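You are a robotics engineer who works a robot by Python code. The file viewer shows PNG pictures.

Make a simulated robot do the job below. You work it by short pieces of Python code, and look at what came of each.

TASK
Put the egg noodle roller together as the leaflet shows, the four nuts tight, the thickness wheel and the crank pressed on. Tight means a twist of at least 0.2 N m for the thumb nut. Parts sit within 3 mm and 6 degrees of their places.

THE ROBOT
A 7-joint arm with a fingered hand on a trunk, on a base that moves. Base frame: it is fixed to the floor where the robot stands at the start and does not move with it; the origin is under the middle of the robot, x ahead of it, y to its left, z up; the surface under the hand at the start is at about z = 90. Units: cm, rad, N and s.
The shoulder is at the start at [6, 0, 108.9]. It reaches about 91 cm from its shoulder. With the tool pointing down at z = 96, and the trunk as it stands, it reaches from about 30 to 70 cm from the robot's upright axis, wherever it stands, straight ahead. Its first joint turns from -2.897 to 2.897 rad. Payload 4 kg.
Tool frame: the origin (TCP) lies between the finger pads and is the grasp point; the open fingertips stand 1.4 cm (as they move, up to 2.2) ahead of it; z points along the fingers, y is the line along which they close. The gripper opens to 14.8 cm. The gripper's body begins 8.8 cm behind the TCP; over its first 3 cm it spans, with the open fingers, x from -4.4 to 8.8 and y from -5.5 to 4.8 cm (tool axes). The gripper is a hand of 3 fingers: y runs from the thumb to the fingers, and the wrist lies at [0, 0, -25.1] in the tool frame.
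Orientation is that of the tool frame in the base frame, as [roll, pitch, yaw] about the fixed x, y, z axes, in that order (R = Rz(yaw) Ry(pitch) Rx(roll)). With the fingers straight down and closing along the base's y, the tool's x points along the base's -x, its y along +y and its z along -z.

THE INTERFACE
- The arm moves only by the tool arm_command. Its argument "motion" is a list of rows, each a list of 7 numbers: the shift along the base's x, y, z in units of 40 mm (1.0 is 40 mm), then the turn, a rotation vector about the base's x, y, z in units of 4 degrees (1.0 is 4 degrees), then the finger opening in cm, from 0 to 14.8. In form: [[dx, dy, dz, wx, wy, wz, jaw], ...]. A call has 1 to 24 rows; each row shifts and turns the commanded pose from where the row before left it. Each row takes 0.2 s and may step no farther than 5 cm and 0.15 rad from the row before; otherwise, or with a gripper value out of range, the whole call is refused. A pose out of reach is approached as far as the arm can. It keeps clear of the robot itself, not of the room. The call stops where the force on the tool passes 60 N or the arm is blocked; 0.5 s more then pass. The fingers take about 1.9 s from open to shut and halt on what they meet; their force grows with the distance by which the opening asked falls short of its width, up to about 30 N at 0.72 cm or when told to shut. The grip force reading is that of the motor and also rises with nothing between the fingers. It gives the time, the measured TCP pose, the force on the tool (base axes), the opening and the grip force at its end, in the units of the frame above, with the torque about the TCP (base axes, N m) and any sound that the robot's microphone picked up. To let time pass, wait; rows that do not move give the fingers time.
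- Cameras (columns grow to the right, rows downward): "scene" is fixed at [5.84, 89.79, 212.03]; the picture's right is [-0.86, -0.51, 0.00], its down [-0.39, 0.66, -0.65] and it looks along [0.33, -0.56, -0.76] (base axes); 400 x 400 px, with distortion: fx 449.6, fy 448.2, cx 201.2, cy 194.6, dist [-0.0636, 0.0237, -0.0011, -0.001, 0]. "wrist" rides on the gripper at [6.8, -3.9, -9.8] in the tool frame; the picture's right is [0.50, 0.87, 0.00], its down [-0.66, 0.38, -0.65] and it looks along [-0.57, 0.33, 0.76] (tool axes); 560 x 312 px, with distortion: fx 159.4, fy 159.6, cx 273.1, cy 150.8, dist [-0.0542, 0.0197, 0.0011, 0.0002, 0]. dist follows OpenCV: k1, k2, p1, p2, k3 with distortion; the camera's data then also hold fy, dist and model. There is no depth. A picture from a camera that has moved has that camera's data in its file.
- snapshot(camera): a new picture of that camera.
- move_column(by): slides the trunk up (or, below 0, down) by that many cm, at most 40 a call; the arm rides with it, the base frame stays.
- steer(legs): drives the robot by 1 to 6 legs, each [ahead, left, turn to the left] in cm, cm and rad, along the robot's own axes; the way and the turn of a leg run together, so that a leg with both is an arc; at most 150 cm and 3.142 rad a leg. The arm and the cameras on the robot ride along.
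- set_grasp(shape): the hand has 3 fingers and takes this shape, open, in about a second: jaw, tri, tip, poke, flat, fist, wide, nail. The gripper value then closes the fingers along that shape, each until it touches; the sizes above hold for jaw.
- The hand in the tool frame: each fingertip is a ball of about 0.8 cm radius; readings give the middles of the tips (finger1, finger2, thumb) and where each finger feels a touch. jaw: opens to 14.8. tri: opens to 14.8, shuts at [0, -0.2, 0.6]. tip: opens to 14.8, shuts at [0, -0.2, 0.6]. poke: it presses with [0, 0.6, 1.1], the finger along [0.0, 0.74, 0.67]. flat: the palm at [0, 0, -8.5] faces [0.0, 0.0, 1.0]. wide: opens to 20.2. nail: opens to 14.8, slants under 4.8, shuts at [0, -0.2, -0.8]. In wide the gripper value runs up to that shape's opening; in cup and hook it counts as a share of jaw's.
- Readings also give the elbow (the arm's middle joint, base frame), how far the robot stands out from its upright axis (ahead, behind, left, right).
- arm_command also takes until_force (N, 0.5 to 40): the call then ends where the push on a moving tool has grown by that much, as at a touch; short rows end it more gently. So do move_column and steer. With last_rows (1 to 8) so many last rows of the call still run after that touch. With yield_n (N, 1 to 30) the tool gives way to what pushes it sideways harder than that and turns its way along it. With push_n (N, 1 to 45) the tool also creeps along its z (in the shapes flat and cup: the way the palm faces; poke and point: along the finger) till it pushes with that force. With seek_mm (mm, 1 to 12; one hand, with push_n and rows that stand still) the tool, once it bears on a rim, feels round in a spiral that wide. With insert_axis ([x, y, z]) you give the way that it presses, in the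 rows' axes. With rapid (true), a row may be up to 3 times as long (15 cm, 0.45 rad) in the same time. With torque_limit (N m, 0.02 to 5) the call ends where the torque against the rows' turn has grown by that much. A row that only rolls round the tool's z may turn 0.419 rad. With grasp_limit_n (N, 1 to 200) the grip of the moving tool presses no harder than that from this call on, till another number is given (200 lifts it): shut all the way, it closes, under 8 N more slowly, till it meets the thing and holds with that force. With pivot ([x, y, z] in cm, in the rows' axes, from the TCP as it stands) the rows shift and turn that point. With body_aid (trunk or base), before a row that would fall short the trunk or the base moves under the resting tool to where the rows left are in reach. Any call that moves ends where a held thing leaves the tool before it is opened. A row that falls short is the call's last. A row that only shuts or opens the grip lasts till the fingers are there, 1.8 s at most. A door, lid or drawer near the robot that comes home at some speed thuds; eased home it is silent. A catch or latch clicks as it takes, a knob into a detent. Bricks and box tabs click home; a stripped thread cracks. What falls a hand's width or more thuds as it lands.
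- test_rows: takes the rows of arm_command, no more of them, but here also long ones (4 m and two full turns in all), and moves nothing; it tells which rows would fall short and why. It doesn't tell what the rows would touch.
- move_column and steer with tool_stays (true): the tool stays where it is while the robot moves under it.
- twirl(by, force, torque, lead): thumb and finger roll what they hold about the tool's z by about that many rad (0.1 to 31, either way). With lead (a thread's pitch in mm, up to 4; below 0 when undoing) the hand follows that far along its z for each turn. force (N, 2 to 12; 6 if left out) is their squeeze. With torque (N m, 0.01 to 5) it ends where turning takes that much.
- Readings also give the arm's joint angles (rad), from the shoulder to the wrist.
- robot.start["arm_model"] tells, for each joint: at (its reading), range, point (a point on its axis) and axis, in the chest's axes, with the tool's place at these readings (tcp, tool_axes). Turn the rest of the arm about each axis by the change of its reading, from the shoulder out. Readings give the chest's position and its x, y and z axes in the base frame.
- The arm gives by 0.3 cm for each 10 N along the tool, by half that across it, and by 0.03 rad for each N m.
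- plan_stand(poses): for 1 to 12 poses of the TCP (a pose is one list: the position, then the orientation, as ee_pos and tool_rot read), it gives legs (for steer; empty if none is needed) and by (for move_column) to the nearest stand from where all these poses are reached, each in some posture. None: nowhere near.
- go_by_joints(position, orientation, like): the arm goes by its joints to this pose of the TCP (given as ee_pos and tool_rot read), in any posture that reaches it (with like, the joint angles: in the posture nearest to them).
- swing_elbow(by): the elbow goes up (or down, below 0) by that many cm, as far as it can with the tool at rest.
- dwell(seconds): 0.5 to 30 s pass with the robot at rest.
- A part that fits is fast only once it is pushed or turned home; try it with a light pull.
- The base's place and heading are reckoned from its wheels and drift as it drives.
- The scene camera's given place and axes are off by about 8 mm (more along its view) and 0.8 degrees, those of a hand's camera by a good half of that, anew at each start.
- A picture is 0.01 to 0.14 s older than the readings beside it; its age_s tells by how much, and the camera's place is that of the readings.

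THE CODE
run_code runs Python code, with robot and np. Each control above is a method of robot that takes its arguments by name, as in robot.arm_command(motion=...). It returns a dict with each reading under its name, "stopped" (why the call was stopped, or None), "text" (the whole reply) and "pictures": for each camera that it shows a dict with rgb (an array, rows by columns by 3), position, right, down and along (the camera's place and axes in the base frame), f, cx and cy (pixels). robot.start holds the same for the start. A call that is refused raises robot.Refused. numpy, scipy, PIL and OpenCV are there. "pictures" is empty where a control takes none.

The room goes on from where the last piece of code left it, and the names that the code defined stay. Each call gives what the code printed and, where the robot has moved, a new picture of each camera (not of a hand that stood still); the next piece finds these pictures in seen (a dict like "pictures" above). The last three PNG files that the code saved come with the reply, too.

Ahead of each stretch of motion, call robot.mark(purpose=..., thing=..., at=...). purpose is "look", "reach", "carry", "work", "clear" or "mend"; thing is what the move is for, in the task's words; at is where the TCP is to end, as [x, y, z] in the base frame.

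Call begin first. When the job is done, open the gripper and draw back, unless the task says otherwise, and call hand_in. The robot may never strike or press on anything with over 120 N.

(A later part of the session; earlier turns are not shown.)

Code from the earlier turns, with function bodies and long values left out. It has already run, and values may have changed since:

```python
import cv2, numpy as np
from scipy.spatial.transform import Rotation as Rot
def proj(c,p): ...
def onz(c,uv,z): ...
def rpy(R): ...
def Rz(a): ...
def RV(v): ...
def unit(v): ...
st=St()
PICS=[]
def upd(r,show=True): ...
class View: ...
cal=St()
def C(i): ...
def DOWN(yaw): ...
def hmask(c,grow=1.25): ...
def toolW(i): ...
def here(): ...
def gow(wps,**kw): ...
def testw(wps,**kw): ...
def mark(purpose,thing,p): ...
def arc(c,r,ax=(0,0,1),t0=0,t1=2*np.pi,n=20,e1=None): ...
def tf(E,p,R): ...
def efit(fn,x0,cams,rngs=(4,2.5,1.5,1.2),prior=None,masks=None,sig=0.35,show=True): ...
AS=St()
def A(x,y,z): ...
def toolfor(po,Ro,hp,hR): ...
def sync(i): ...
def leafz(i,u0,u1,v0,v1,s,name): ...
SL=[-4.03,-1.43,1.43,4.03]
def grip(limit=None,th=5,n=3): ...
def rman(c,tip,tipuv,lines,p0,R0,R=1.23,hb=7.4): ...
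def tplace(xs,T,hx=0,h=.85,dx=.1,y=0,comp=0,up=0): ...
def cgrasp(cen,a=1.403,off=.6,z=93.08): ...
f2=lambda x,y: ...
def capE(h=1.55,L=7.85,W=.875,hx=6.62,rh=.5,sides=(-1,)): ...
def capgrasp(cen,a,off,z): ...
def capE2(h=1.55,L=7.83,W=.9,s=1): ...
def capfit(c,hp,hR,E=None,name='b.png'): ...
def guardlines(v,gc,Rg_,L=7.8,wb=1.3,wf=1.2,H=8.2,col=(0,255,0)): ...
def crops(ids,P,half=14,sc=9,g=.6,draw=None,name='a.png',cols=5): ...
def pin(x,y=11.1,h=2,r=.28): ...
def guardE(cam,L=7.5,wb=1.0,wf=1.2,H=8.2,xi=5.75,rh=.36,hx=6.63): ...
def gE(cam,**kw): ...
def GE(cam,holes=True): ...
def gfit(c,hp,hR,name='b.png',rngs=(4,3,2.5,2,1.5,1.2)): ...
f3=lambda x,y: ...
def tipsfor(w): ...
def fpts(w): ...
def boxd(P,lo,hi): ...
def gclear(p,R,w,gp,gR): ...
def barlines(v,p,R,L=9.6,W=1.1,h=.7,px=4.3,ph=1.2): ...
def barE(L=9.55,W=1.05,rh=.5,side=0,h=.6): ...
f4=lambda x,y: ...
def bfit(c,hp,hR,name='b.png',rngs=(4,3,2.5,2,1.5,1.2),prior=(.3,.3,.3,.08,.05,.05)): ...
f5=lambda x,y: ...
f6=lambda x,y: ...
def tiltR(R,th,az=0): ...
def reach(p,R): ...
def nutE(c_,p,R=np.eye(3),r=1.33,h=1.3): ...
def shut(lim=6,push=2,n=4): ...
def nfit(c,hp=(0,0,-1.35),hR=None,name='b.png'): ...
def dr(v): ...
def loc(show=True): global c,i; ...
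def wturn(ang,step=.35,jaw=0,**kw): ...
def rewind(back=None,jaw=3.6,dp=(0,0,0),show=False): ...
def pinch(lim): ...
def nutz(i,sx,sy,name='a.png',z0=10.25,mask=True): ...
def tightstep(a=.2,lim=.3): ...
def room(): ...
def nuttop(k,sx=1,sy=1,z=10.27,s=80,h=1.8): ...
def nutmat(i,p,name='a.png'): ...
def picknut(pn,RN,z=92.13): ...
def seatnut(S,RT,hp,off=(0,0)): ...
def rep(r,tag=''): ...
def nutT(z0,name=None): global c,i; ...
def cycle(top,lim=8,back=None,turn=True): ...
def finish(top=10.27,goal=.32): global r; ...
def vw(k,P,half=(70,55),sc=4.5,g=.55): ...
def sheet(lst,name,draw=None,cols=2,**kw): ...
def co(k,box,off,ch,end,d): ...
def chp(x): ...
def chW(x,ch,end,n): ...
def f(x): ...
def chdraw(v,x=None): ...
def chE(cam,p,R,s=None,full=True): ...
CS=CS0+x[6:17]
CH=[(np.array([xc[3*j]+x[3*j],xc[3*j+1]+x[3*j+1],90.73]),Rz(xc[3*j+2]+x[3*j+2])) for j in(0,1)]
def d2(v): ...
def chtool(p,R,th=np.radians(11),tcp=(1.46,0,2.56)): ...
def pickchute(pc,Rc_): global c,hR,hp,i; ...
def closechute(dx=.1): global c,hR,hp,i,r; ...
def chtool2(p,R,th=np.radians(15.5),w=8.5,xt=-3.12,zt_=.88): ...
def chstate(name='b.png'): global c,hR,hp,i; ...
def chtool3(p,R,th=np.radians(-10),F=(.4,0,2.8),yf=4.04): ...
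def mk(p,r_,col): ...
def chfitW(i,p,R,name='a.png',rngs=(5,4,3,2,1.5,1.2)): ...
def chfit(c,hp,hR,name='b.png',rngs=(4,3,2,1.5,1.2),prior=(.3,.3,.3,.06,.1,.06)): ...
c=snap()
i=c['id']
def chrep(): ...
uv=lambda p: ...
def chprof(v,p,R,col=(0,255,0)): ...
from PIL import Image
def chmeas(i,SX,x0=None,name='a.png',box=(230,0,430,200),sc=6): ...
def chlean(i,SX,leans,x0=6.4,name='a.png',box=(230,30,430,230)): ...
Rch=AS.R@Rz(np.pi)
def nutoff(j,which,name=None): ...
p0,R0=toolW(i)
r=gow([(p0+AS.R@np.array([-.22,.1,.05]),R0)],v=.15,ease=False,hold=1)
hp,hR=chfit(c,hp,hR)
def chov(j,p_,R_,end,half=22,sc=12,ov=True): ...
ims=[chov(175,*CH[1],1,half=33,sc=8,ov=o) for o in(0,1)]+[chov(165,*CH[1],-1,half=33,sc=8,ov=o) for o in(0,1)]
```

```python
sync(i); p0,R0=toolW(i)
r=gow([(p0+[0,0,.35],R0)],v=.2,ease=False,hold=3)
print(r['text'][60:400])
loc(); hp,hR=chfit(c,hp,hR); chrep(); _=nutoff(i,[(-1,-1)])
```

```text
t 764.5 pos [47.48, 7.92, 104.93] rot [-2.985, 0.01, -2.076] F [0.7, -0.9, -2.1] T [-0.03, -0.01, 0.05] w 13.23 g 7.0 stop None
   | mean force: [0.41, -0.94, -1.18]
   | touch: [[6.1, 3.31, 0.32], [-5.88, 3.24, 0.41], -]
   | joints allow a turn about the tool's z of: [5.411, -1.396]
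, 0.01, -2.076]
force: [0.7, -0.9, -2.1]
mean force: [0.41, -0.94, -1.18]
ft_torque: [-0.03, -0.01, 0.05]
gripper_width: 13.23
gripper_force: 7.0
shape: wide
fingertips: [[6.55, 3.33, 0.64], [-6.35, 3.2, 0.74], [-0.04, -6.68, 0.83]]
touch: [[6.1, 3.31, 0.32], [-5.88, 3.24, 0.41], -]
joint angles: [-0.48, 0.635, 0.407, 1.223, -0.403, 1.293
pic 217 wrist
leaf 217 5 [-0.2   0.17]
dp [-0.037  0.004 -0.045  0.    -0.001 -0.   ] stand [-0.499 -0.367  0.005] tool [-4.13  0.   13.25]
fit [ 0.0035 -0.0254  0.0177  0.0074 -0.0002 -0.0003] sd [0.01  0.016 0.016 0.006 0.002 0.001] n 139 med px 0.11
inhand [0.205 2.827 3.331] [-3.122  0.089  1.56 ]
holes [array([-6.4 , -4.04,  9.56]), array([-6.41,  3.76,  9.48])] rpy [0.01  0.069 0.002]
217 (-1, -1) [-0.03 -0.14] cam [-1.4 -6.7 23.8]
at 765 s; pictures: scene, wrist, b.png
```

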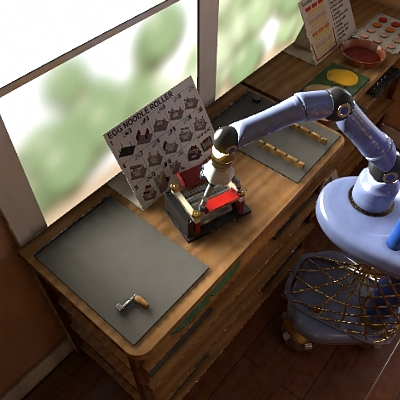

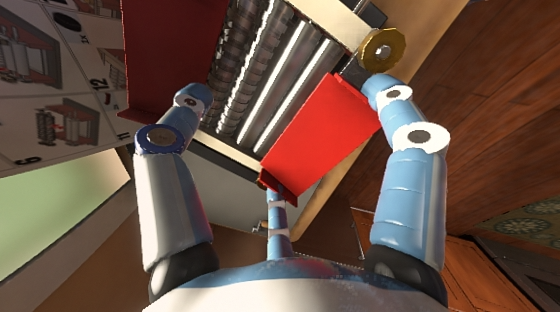

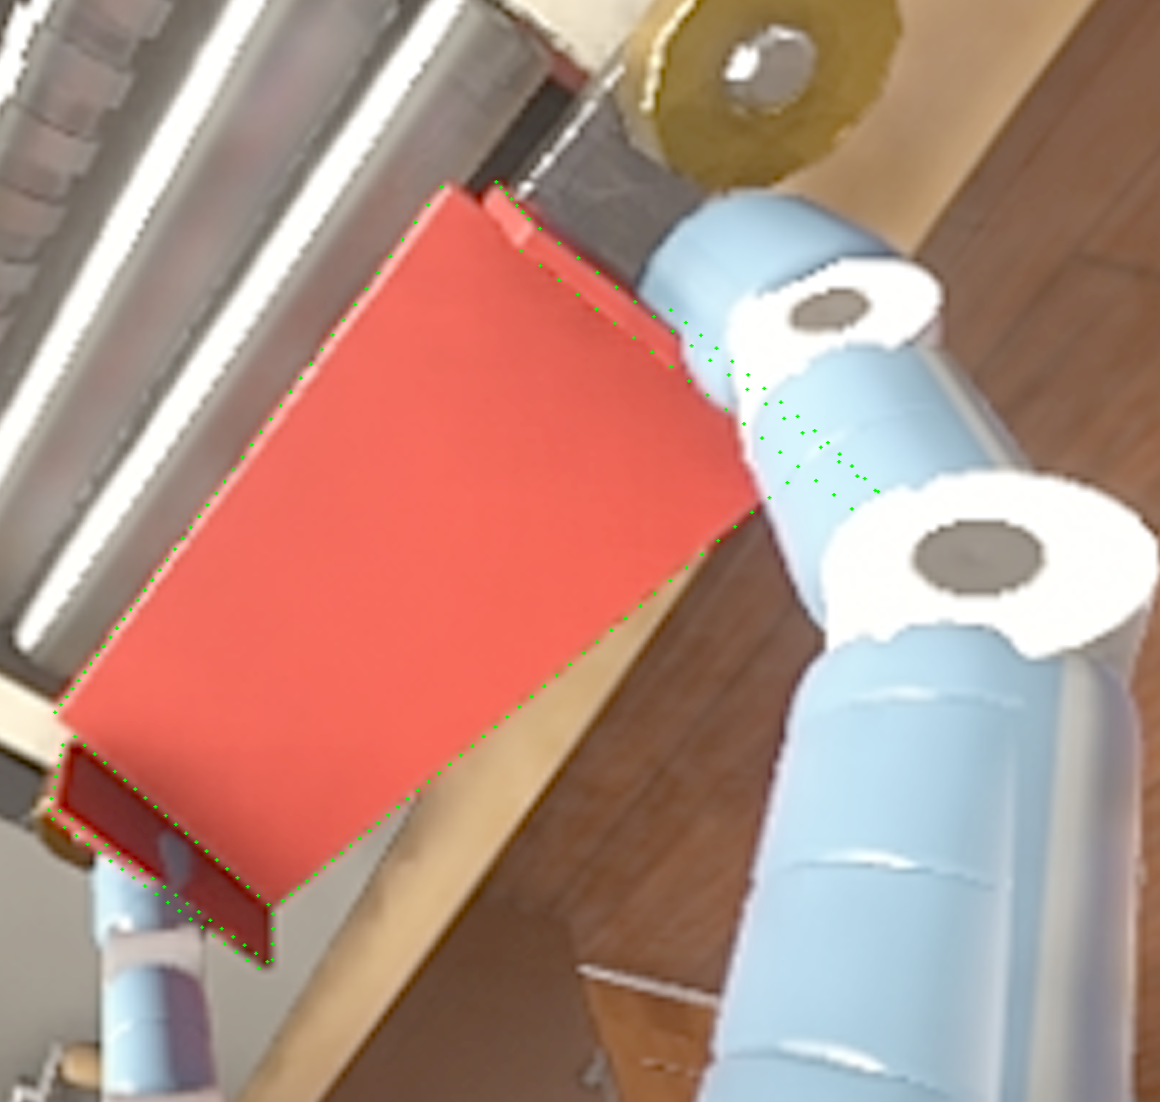

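```python
sync(i)
pt,Rt=toolfor(A(-6.65,-0.14,9.5),Rch,hp,hR); print(AS.R.T@(pt-toolW(i)[0]))
r=gow([(pt,Rt)],v=.15,w=.025,ease=False,hold=4)
print(r['text'][60:400])
loc(); hp,hR=chfit(c,hp,hR); chrep(); _=nutoff(i,[(-1,-1)])
```

```text
[ 0.005666   -0.03817846 -0.18248556]
t 766.0 pos [47.47, 7.95, 104.75] rot [-3.055, 0.022, -2.083] F [0.0, -1.3, -1.7] T [-0.06, -0.05, 0.04] w 13.18 g 7.0 stop None
   | mean force: [0.24, -1.69, -0.68]
   | touch: [[6.17, 3.18, 0.43], [-5.83, 3.21, 0.5], -]
   | joints allow a turn about the tool's z of: [5.236, -1.396]
, 0.022, -2.083]
force: [0.0, -1.3, -1.7]
mean force: [0.24, -1.69, -0.68]
ft_torque: [-0.06, -0.05, 0.04]
gripper_width: 13.18
gripper_force: 7.0
shape: wide
fingertips: [[6.59, 3.23, 0.67], [-6.29, 3.23, 0.75], [-0.04, -6.68, 0.83]]
touch: [[6.17, 3.18, 0.43], [-5.83, 3.21, 0.5], -]
joint angles: [-0.438, 0.651, 0.431, 1.203, -0.347, 1.
pic 218 wrist
leaf 218 4 [-0.18  0.12]
dp [-0.014 -0.005 -0.025 -0.    -0.001  0.   ] stand [-0.497 -0.369  0.005] tool [-4.06  0.04 13.07]
fit [ 0.0234 -0.2226 -0.029   0.0536 -0.0006 -0.0047] sd [0.011 0.017 0.018 0.006 0.003 0.001] n 135 med px 0.14
inhand [0.228 2.604 3.302] [-3.122  0.035  1.555]
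holes [array([-6.36, -3.99,  9.55]), array([-6.37,  3.81,  9.55])] rpy [-0.     0.053  0.001]
218 (-1, -1) [-0.   -0.07] cam [-0.6 -6.8 23.3]
at 766 s; pictures: scene, wrist, b.png
```

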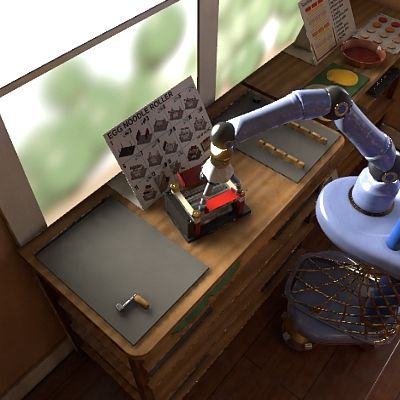

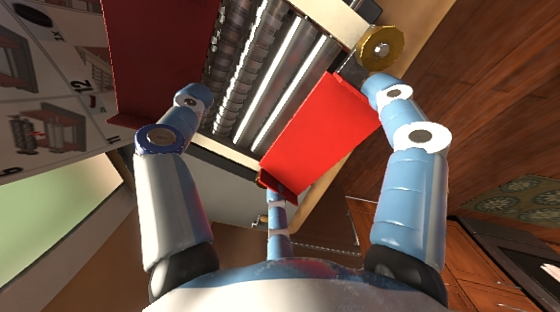

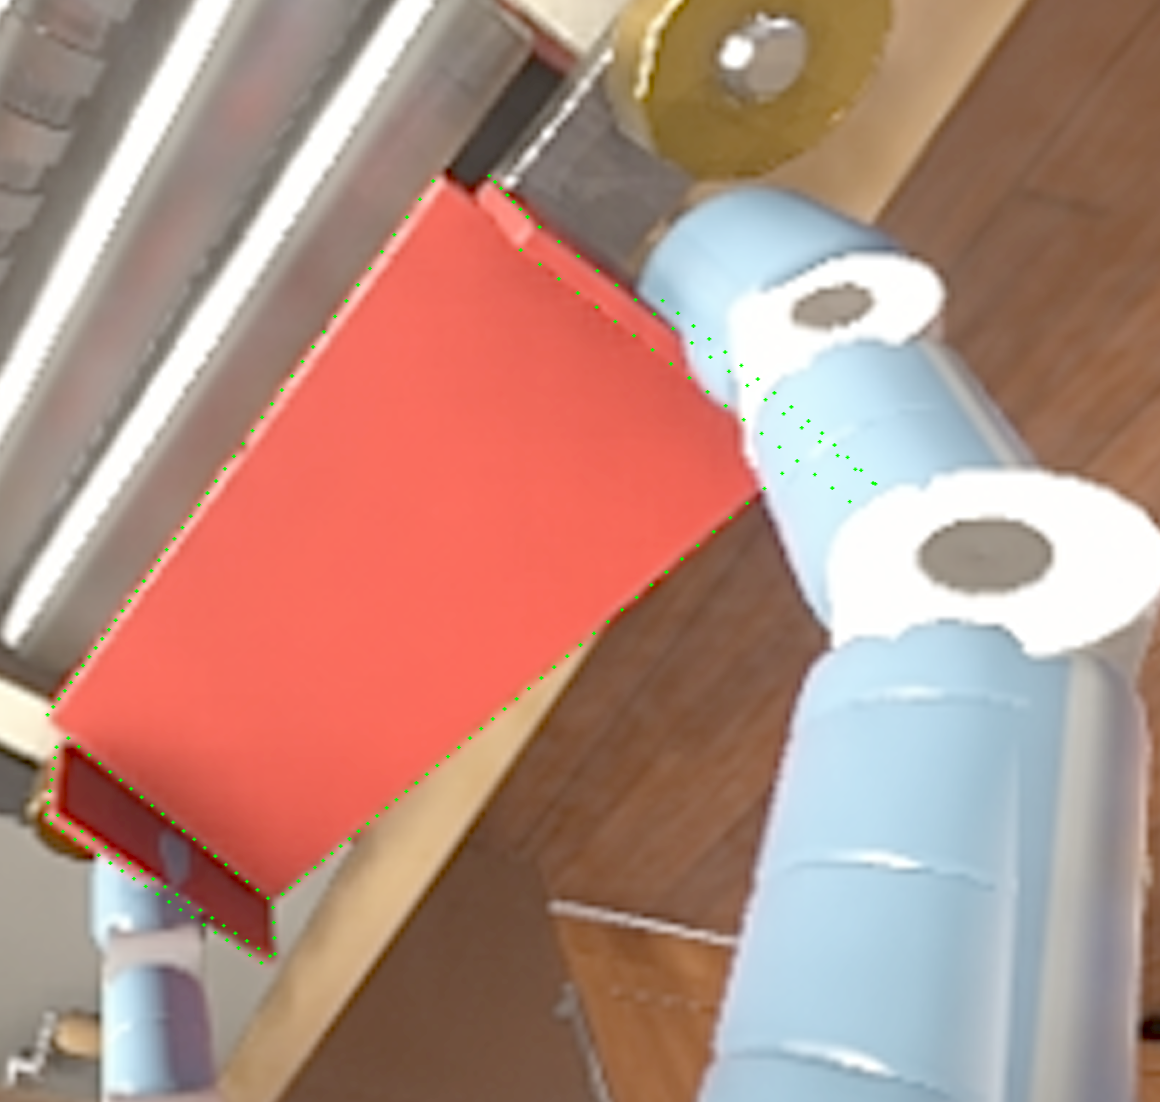

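```python
for j in (6,27,84,85,21):
    im=leafz(j,34.5,43.5,22,30,60,None).astype(float)
    red=im[...,0]-im[...,1]; yel=(im[...,0]+im[...,1])/2-im[...,2]
    pr=red[:,180:260].mean(1); th=np.percentile(pr[pr>40],60)/2
    e=[k+(th-pr[k])/(pr[k+1]-pr[k]) for k in range(len(pr)-1) if (pr[k]-th)*(pr[k+1]-th)<0]
    cs=[]
    for (u0,v0) in[(98,142),(338,142),(98,326),(338,326)]:
        w=np.clip(np.minimum(yel,im[...,1]-im[...,2])[v0-32:v0+32,u0-28:u0+28]-35,0,None); yy,xx=np.mgrid[v0-32:v0+32,u0-28:u0+28]; cs.append([(w*xx).sum()/w.sum(),(w*yy).sum()/w.sum()])
    cs=np.array(cs); sx=(cs[1,0]+cs[3,0]-cs[0,0]-cs[2,0])/2/17.04; sy=(cs[2,1]+cs[3,1]-cs[0,1]-cs[1,1])/2/13.25
    print(j,np.round(e,1),round(sx,2),round(sy,2), 'edges',np.round((np.array(e)-cs[:,1].mean())/sx,2))
leafz(6,34.5,43.5,22,30,150,'a.png');
```

```text
6 [105.4 178.1 298.6 371. ] 13.99 13.68 edges [-9.43 -4.23  4.38  9.56]
27 [ 98.2 170.7 290.9 363.3] 13.87 13.58 edges [-9.57 -4.34  4.32  9.54]
84 [ 92.6 165.3 284.6 356.8] 13.81 13.49 edges [-9.54 -4.28  4.36  9.58]
85 [ 94.1 166.9 287.2 359. ] 13.82 13.63 edges [-9.63 -4.36  4.35  9.54]
21 [ 96.6 169.1 289.5 360.9] 13.83 13.63 edges [-9.6  -4.36  4.34  9.5 ]
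at 766 s; pictures: a.png
```

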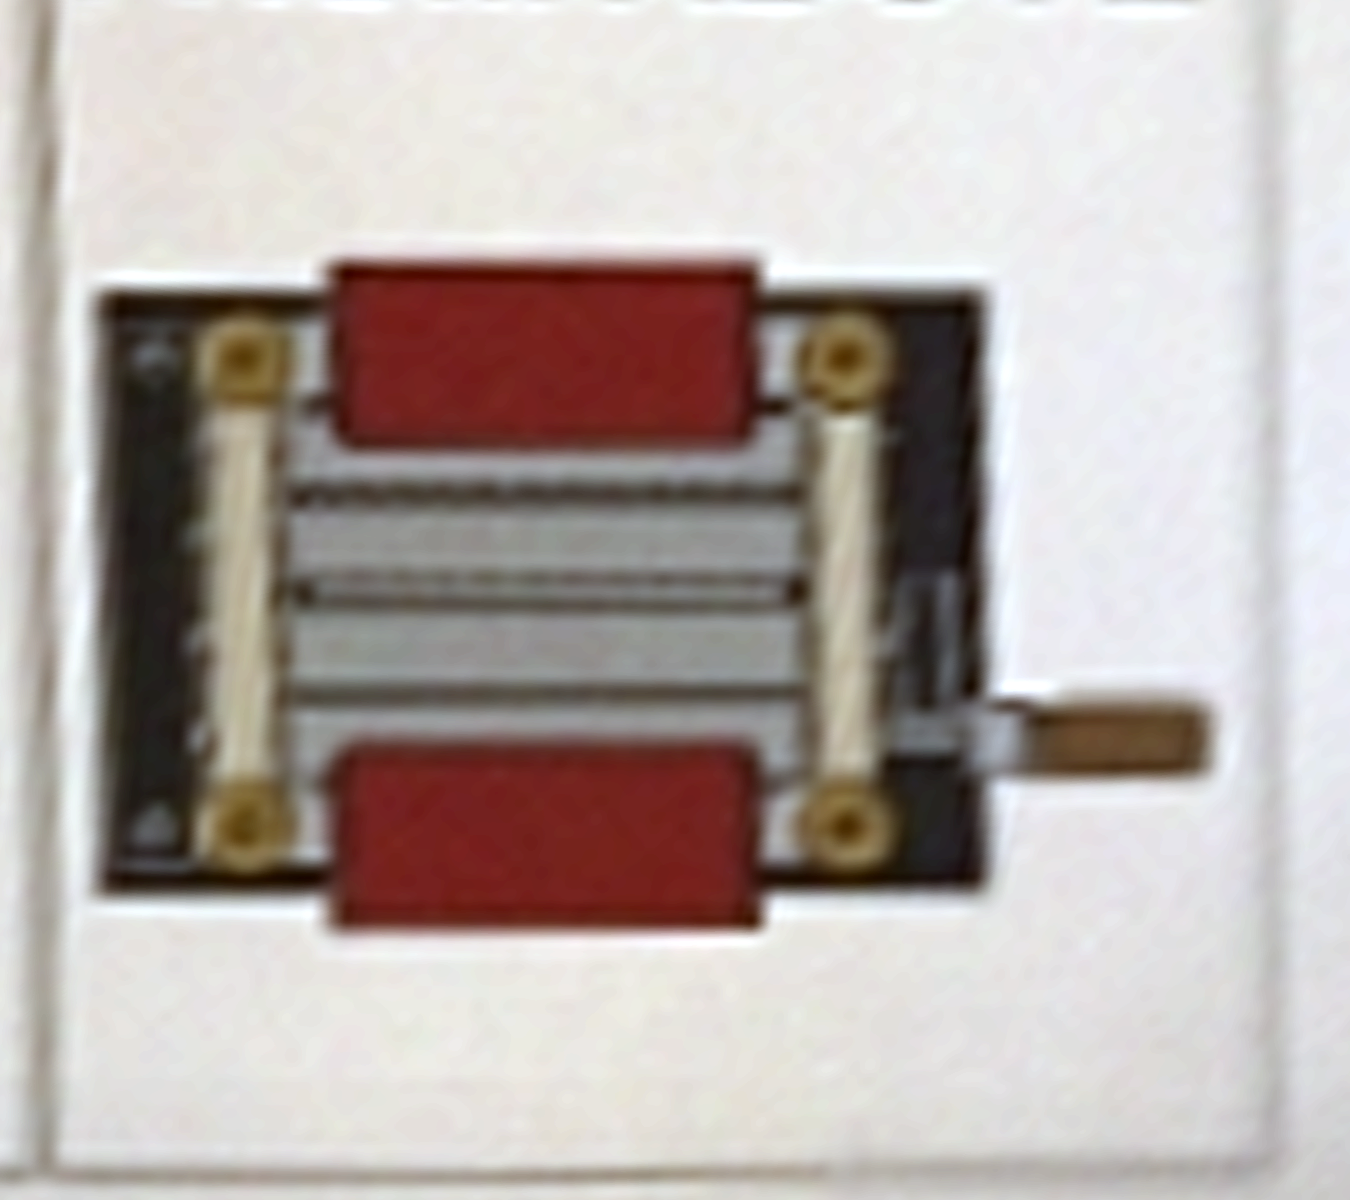

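```python
sync(i)
pt,Rt=toolfor(A(-6.33,-0.03,9.02),Rch,hp,hR); print(AS.R.T@(pt-toolW(i)[0]))
r=gow([(pt,Rt)],v=.2,w=.025,ease=False,hold=2,until_force=3.2)
print(r['text'][60:400])
loc(); hp,hR=chfit(c,hp,hR); chrep(); _=nutoff(i,[(-1,-1)])
```

```text
[ 0.21671719  0.05664862 -0.65495179]
t 767.4 pos [47.59, 7.78, 104.06] rot [-3.112, 0.018, -2.082] F [-1.0, 0.0, 1.4] T [-0.06, 0.06, 0.05] w 13.16 g 6.3 stop None
   | mean force: [-0.48, -0.77, 1.01]
   | touch: [[6.08, 3.32, 0.4], [-5.83, 3.22, 0.42], -]
   | joints allow a turn about the tool's z of: [5.236, -1.396]
, 0.018, -2.082]
force: [-1.0, 0.0, 1.4]
mean force: [-0.48, -0.77, 1.01]
ft_torque: [-0.06, 0.06, 0.05]
gripper_width: 13.16
gripper_force: 6.3
shape: wide
fingertips: [[6.59, 3.23, 0.67], [-6.41, 3.27, 0.69], [-0.04, -6.68, 0.83]]
touch: [[6.08, 3.32, 0.4], [-5.83, 3.22, 0.42], -]
joint angles: [-0.41, 0.681, 0.447, 1.173, -0.309, 1.321
pic 219 wrist
leaf 219 2 [-0.3   0.22]
dp [-0.056 -0.014 -0.077  0.    -0.002  0.   ] stand [-0.492 -0.375  0.005] tool [-3.84  0.01 12.46]
fit [-0.0148  0.0413 -0.0046 -0.0053  0.0011  0.005 ] sd [0.011 0.017 0.017 0.006 0.003 0.001] n 137 med px 0.14
inhand [0.214 2.645 3.298] [-3.121  0.041  1.56 ]
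holes [array([-6.39, -4.  ,  9.08]), array([-6.38,  3.8 ,  9.07])] rpy [ 0.001 -0.008 -0.002]
219 (-1, -1) [-0.   -0.07] cam [ 0.2 -6.8 22.5]
at 767 s; pictures: scene, wrist, b.png
```

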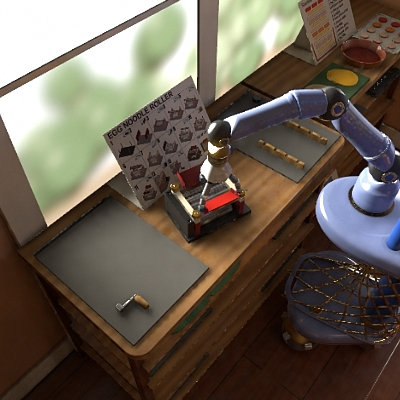

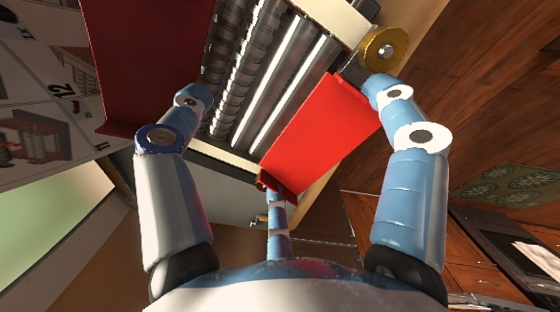

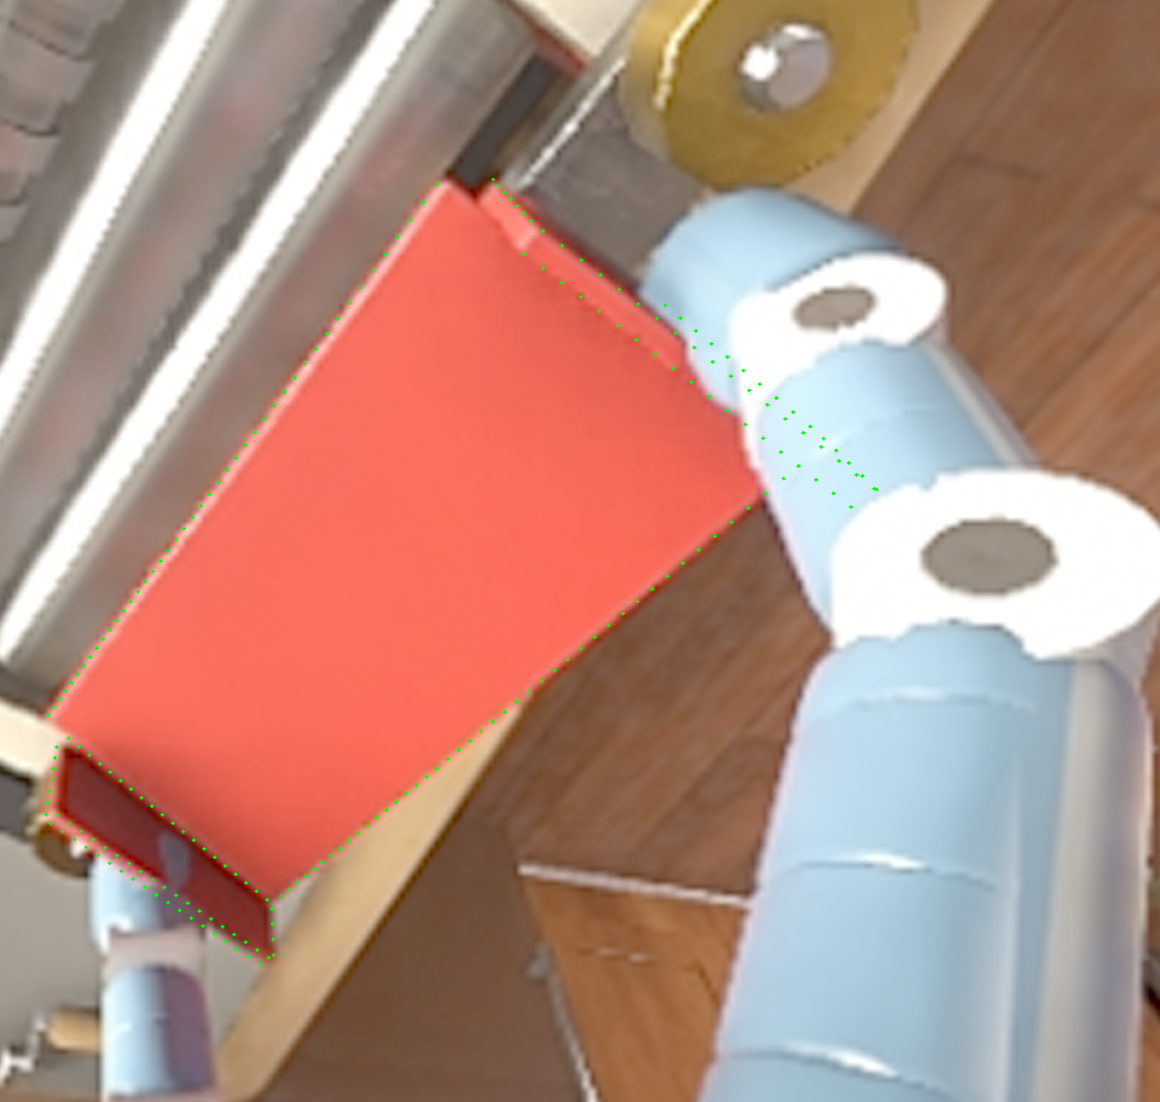

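```python
sync(i); p0,R0=toolW(i)
d=AS.R@np.array([.25,0,.05])
mark('clear','chute',p0+[0,0,5])
r=gow([(p0+.6*d,R0,13.8),(p0+d,R0,14.6),(p0+d+[0,0,.15],R0,15.2)],v=.12,ease=False,hold=1)
loc(); out=chlean(i,-1,(0.0,)); _=nutoff(i,[(-1,-1)])
```

```text
t 769.1 pos [47.88, 7.75, 104.25] rot [-3.111, 0.021, -2.085] F [-0.4, -1.0, -0.8] T [0.0, -0.02, 0.03] w 15.07 g 0.0 stop None
   | joints allow a turn about the tool's z of: [5.236, -1.396]
pic 220 wrist
leaf 220 2 [-0.26  0.08]
dp [-0.009 -0.039 -0.014  0.    -0.     0.001] stand [-0.492 -0.378  0.005] tool [-3.6   0.07 12.66]
fit [ 0.0183 -0.0979  0.0983 -0.0074  0.0053  0.0047] sd [0.015 0.01  0.016 0.002 0.005 0.001] n 159 med px 0.1
0.0 [-6.38 -0.1   9.1 ] [ 0.007 -0.005  0.005]
220 (-1, -1) [-0.01 -0.09] cam [ 0.4 -6.8 22.7]
at 769 s; pictures: scene, wrist, a.png
```

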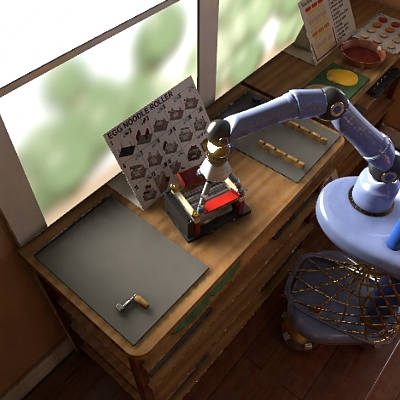

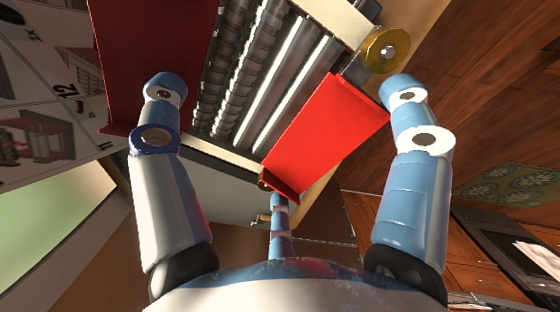

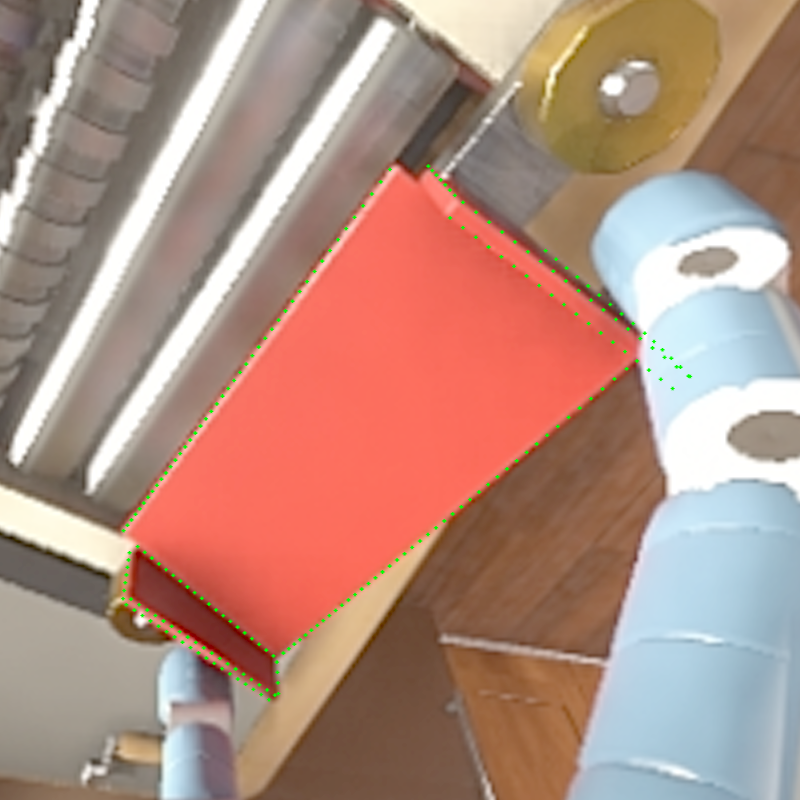

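```python
PW=np.array([61.5,-57.5,91.6])
ids=[j for j in range(160,214) if PICS[j]['rgb'].shape[1]==560]
ok=[]
for j in ids:
    cj=C(j); d=PW-cj['position']
    if d@cj['along']<=0: continue
    u=proj(cj,PW)
    if 15<u[0]<545 and 15<u[1]<297 and np.linalg.norm(d)<40 and hmask(PICS[j])[int(u[1]),int(u[0])]==0: ok.append(j); print(j,(-d).round(1),u.round())
crops(ok,PW,half=32,sc=5,g=.45,cols=5)
print(robot.start['arm_model'])
```

```text
165 [-15.1  -3.   13.6] [264. 171.]
174 [ 1.7 24.7 17.9] [235. 183.]
212 [-11.1  18.9  17.2] [120.  75.]
213 [-11.2  19.1  13.5] [82. 83.]
{'at': [-0.09407, -0.29409, -0.75974, 1.82422, -0.20106, 1.53414, -2.20714], 'range': [[-2.86234, 2.86234], [-1.46608, 2.05949], [-2.56563, 2.56563], [0.03491, 2.56563], [-2.86234, 2.86234], [-2.00713, 2.00713], [-3.00197, 3.00197]], 'point': [[6.0, 0.0, -16.17], [6.0, 0.0, 0.02], [3.09, -0.28, 9.68], [-0.95, -3.19, 33.0], [7.04, -10.0, 36.2], [24.72, -23.06, 35.39], [24.72, -23.06, 28.39]], 'axis': [[0.0, 0.0, -1.0], [-0.094, 0.9956, 0.0], [-0.2885, -0.0273, 0.9571], [0.5882, 0.7837, 0.1996], [0.8037, -0.5939, -0.0366], [0.5943, 0.8043, 0.0001], [0.0001, 0.0, -1.0]], 'slides': [False, False, False, False, False, False, False], 'tcp': [24.72, -23.05, 10.33], 'tool_axes': [[-1.0, 0.0, -0.0001], [0.0, 1.0, 0.0], [0.0001, 0.0, -1.0]]}
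at 769 s; pictures: a.png
```

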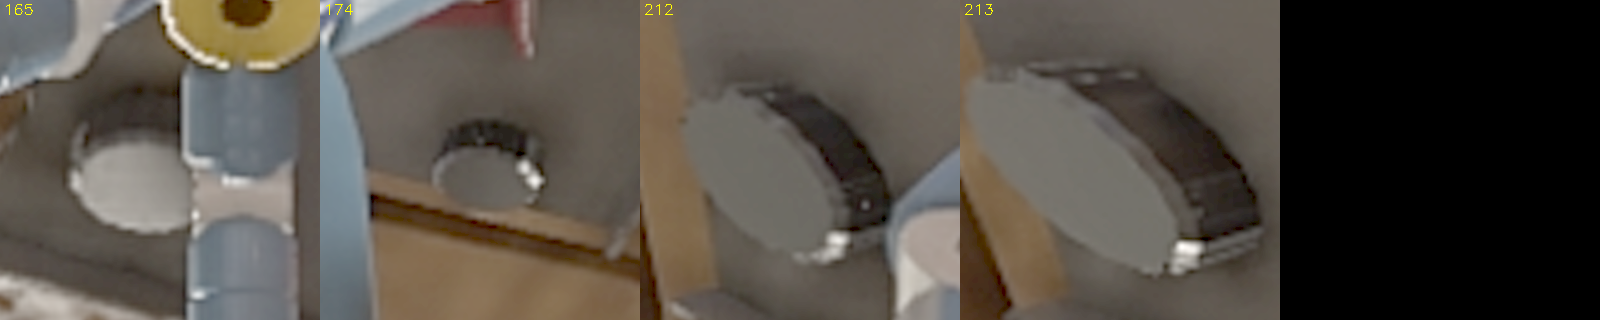

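```python
js=[165,174,212,213]; cams=[C(j) for j in js]
def whE(cam,p,R,r,h):
    d=R.T@(cam['position']-p); a=np.arctan2(d[1],d[0])
    return tf(np.r_[arc((0,0,0),r-.05,n=40),arc((0,0,-h),r,t0=a-1.2,t1=a+1.2,n=16)],p,R)
def fw(x,k):
    p=np.array([x[0],x[1],90.73+x[3]]); d=cams[k]['position']-np.array([61.5,-57.5,92.4]); a=np.arctan2(d[1],d[0])
    return tf(np.r_[arc((0,0,0),x[2]-.05,n=40),arc((0,0,-x[3]),x[2],t0=a-1.2,t1=a+1.2,n=16)],p,np.eye(3))
xw=efit(fw,[61.5,-57.5,2.05,1.7],cams,masks=[hmask(PICS[j]) for j in js],rngs=(4,3,2,1.5),prior=(.5,.5,.3,.3))
ims=[]
for k,j in enumerate(js):
    u=proj(cams[k],PW).astype(int); ims.append(View(cams[k],(u[0]-36,u[1]-36,u[0]+36,u[1]+36),5,g=.45).dots(fw(xw,k)).im)
Image.fromarray(np.hstack(ims)).save('a.png')
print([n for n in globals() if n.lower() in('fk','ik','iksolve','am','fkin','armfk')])
print(r['text'])
sc_=C(204); 
for nm,u,z in [('rail1 far',(785,425),93.3),('rail1 near',(908,488),93.3),('mat corner',(893,547),90.7),('mat far',(655,410),90.7)]:
    try: print(nm,onz(sc_,np.array(u)/3.,z).round(1))
    except Exception as e: print(e)
```

```text
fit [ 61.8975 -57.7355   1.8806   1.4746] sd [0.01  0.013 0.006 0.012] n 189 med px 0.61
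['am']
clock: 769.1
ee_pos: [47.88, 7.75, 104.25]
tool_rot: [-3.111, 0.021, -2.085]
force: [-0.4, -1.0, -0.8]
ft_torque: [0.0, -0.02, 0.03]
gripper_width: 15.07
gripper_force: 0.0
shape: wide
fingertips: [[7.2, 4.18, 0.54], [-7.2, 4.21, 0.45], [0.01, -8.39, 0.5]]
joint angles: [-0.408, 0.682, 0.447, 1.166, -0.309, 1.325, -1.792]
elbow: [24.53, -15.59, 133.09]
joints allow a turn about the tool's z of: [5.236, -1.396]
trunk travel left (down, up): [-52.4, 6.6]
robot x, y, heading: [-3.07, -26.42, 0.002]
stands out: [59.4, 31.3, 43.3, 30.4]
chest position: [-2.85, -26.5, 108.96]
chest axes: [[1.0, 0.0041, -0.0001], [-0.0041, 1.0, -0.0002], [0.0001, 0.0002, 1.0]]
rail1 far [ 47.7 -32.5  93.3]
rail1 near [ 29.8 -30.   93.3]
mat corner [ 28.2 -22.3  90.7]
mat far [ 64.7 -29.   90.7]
at 769 s; pictures: a.png
```

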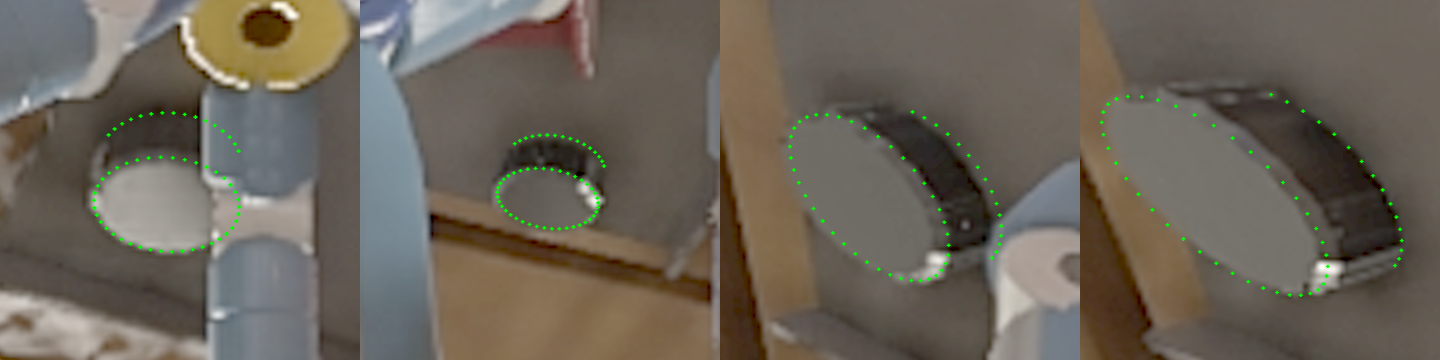

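```python
AM=robot.start['arm_model']; AMp=np.array(AM['point']); AMa=np.array([unit(a) for a in AM['axis']]); AMq=np.array(AM['at']); AMr=np.array(AM['range'])
def FKc(q):
    Rr=np.eye(3); t=np.zeros(3); pts=[]; axs=[]
    for k in range(7):
        pts.append(Rr@AMp[k]+t); axs.append(Rr@AMa[k])
        Rk=RV(AMa[k]*(q[k]-AMq[k])); t=Rr@(AMp[k]-Rk@AMp[k])+t; Rr=Rr@Rk
    return Rr@np.array(AM['tcp'])+t,Rr@np.array(AM['tool_axes']).T,np.array(pts),np.array(axs)
q_=r['joint angles']; pf,Rf,pts,_=FKc(q_); print(pf+r['chest position'],rpy(Rf),pts+r['chest position'])
def IKc(p,R,q0,ch,it=120,mid=.02):
    q=np.array(q0,float); p=np.array(p)-ch; qm=AMr.mean(1); qs=(AMr[:,1]-AMr[:,0])/2
    for _ in range(it):
        pf,Rf,pts,axs=FKc(q); e=np.r_[(p-pf)/25,Rot.from_matrix(R@Rf.T).as_rotvec()]
        J=np.r_[np.cross(axs,pf-pts).T/25,axs.T]; Jp=J.T@np.linalg.inv(J@J.T+1e-3*np.eye(6))
        g=-((q-qm)/qs)**5*mid*5
        dq=Jp@e+(np.eye(7)-Jp@J)@g; dq*=min(1,.2/np.abs(dq).max()); q=np.clip(q+dq,AMr[:,0],AMr[:,1])
    pf,Rf,pts,axs=FKc(q); return q,np.linalg.norm(p-pf)+25*Rot.from_matrix(R@Rf.T).magnitude(),pts+ch
def Rpress(up=-60,tilt=0):
    # tool z along AS +y; world up lies at angle 'up' (deg) in the tool's xy plane
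    a=np.radians(up); U=np.array([0,0,1.]); Z=AS.R[:,1]; B=np.cross(Z,U)
    X=np.cos(a)*U-np.sin(a)*B; R=np.c_[X,np.cross(Z,X),Z]
    return RV(-np.radians(tilt)*AS.R[:,0])@R
def standxy(y): return np.array([-3.58+(y+26.8)*.182,y])
for y in(-26.8,-33,-38,-44,-50):
    ch=np.r_[standxy(y)+[.2,0],108.96]
    q,e,pts=IKc(A(-1.43,-12,6.05),Rpress(),[0,.6,0,1.8,-1,1.3,0],ch)
    q2,e2,_=IKc([61.9,-57.7,92.3],DOWN(1.),[0,.9,0,.6,0,1.5,0],ch)
    print(y,q.round(2),round(e,2),'elbow',pts[3].round(),'w',pts[5].round(),'| pick',q2.round(2),round(e2,2))
```

```text
[ 47.90977244   7.56529924 104.39618561] [-3.11072693  0.02096455 -2.08688866] [[  3.15       -26.5         92.79      ]
 [  3.15       -26.5        108.98      ]
 [  8.99316258 -23.97949631 116.81368446]
 [ 24.35001578 -15.62348083 133.02960766]
 [ 32.45428829  -8.31745214 134.21236371]
 [ 46.98766      7.48758258 129.43909604]
 [ 47.24785869   7.50784857 122.44396302]]
-26.8 [ 0.73  1.04  0.76  2.39  1.93  0.99 -0.83] 0.0 elbow [ 27. -45. 124.] w [ 32. -26.  98.] | pick [ 0.47  1.38 -0.1   0.14  0.1   1.62  0.08] 1.01
-33 [ 0.54  1.06  0.8   2.33  2.13  1.   -0.92] 0.0 elbow [ 29. -47. 123.] w [ 32. -26.  98.] | pick [ 0.37  1.2  -0.08  0.49  0.07  1.45  0.16] 0.01
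-38 [ 0.39  1.08  0.81  2.25  2.27  1.01 -0.97] 0.0 elbow [ 30. -47. 123.] w [ 32. -26.  98.] | pick [ 0.29  1.13 -0.07  0.64  0.07  1.37  0.24] 0.0
-44 [ 0.22  1.11  0.83  2.13  2.41  1.   -0.99] 0.0 elbow [ 31. -48. 122.] w [ 32. -26.  98.] | pick [ 0.19  1.09 -0.07  0.71  0.07  1.34  0.33] 0.0
-50 [ 0.07  1.15  0.84  1.98  2.51  0.96 -1.01] 0.0 elbow [ 30. -49. 121.] w [ 32. -26.  98.] | pick [ 0.1   1.1  -0.07  0.7   0.06  1.34  0.43] 0.0
at 769 s; pictures: none, as the robot has not moved
```

```python
sync(i); p0,R0=toolW(i)
r=gow([(p0+[0,0,6],R0,15.2)],v=2.5,show=False)
PW=np.array([61.9,-57.73,92.25])
mark('reach','thickness wheel',PW)
r=robot.set_grasp(shape='tip'); upd(r,False); st.jaw=14.8
r=robot.steer(legs=[[-1.55,-8.5,0]]); upd(r); print(r['text'].split('robot x')[1][:60])
cal.stand[6]=cal.stand[5].copy(); cal.cur=6
p0,R0=here() if isinstance(here(),tuple) else (None,None)
print(p0)
RW=DOWN(1.6)
wps=[(np.array([54,-28,106]),DOWN(2.9),11),(PW+[-1.5,2,9],DOWN(1.7),7),(PW+[0,0,4.2],RW,6.0)]
testw(wps)
```

```text
t 772.8 pos [46.36, -0.74, 110.31] rot [-3.11, 0.021, -2.082] F [0.4, 0.0, 0.4] T [-0.03, 0.0, 0.0] w 14.74 g 0.0 stop None
, y, heading: [-4.46, -35.34, 0.007]
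stands out: [59.2, 31.9
[ 45.87135435  -1.1359483  110.31      ]
every row is in reach
fingertips at the last pose, as now bent (base frame): [[66.0, -50.2, 95.8], [66.3, -64.6, 95.9], [53.8, -57.7, 95.8]]
at 773 s; pictures: scene, wrist
```

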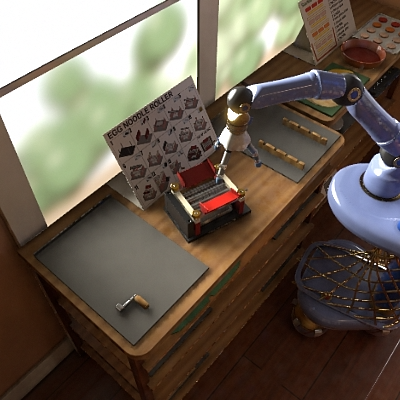

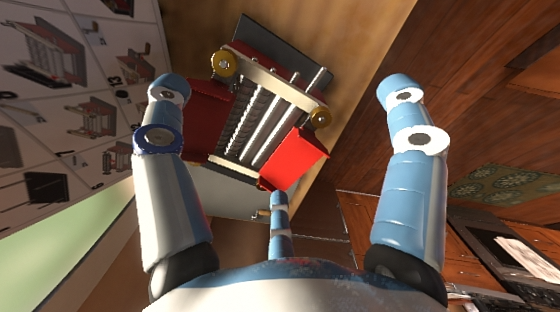

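```python
loc(); loc()
v=View(C(i),(170,10,350,200),6.5,g=.6); v.save('a.png')
v=View(C(i),(170,10,350,200),6.5,g=.6); dr(v)
for x_,yt in zip(SL,(-13.05,-10.94,-9.7,-9.7)):
    v.dots(arc(A(x_,yt,6.05),.4,ax=AS.R[:,1],n=14))
v.save('b.png')
_=nutoff(i,[(-1,-1),(1,-1)])
out=chlean(i,-1,(0.0,),name='c.png',box=(170,10,350,200))
```

```text
pic 221 wrist
leaf 221 10 [-0.1   0.21]
dp [-0.001  0.024 -0.028 -0.    -0.    -0.   ] stand [-0.413 -0.282  0.005] tool [-0.84 -8.23 18.59]
pic 222 wrist
leaf 222 10 [-0.15  0.17]
dp [-0.003  0.02  -0.025 -0.    -0.    -0.   ] stand [-0.408 -0.28   0.005] tool [-0.84 -8.23 18.58]
222 (-1, -1) [ 0.08 -0.01] cam [  3.2 -15.1  28.6]
222 (1, -1) [ 0.07 -0.06] cam [  3.2 -15.1  28.6]
fit [ 0.0126 -0.1581  0.0695 -0.0023  0.0163 -0.002 ] sd [0.026 0.029 0.031 0.003 0.01  0.002] n 164 med px 0.11
0.0 [-6.39 -0.16  9.07] [ 0.002 -0.016 -0.002]
at 773 s; pictures: a.png, b.png, c.png
```

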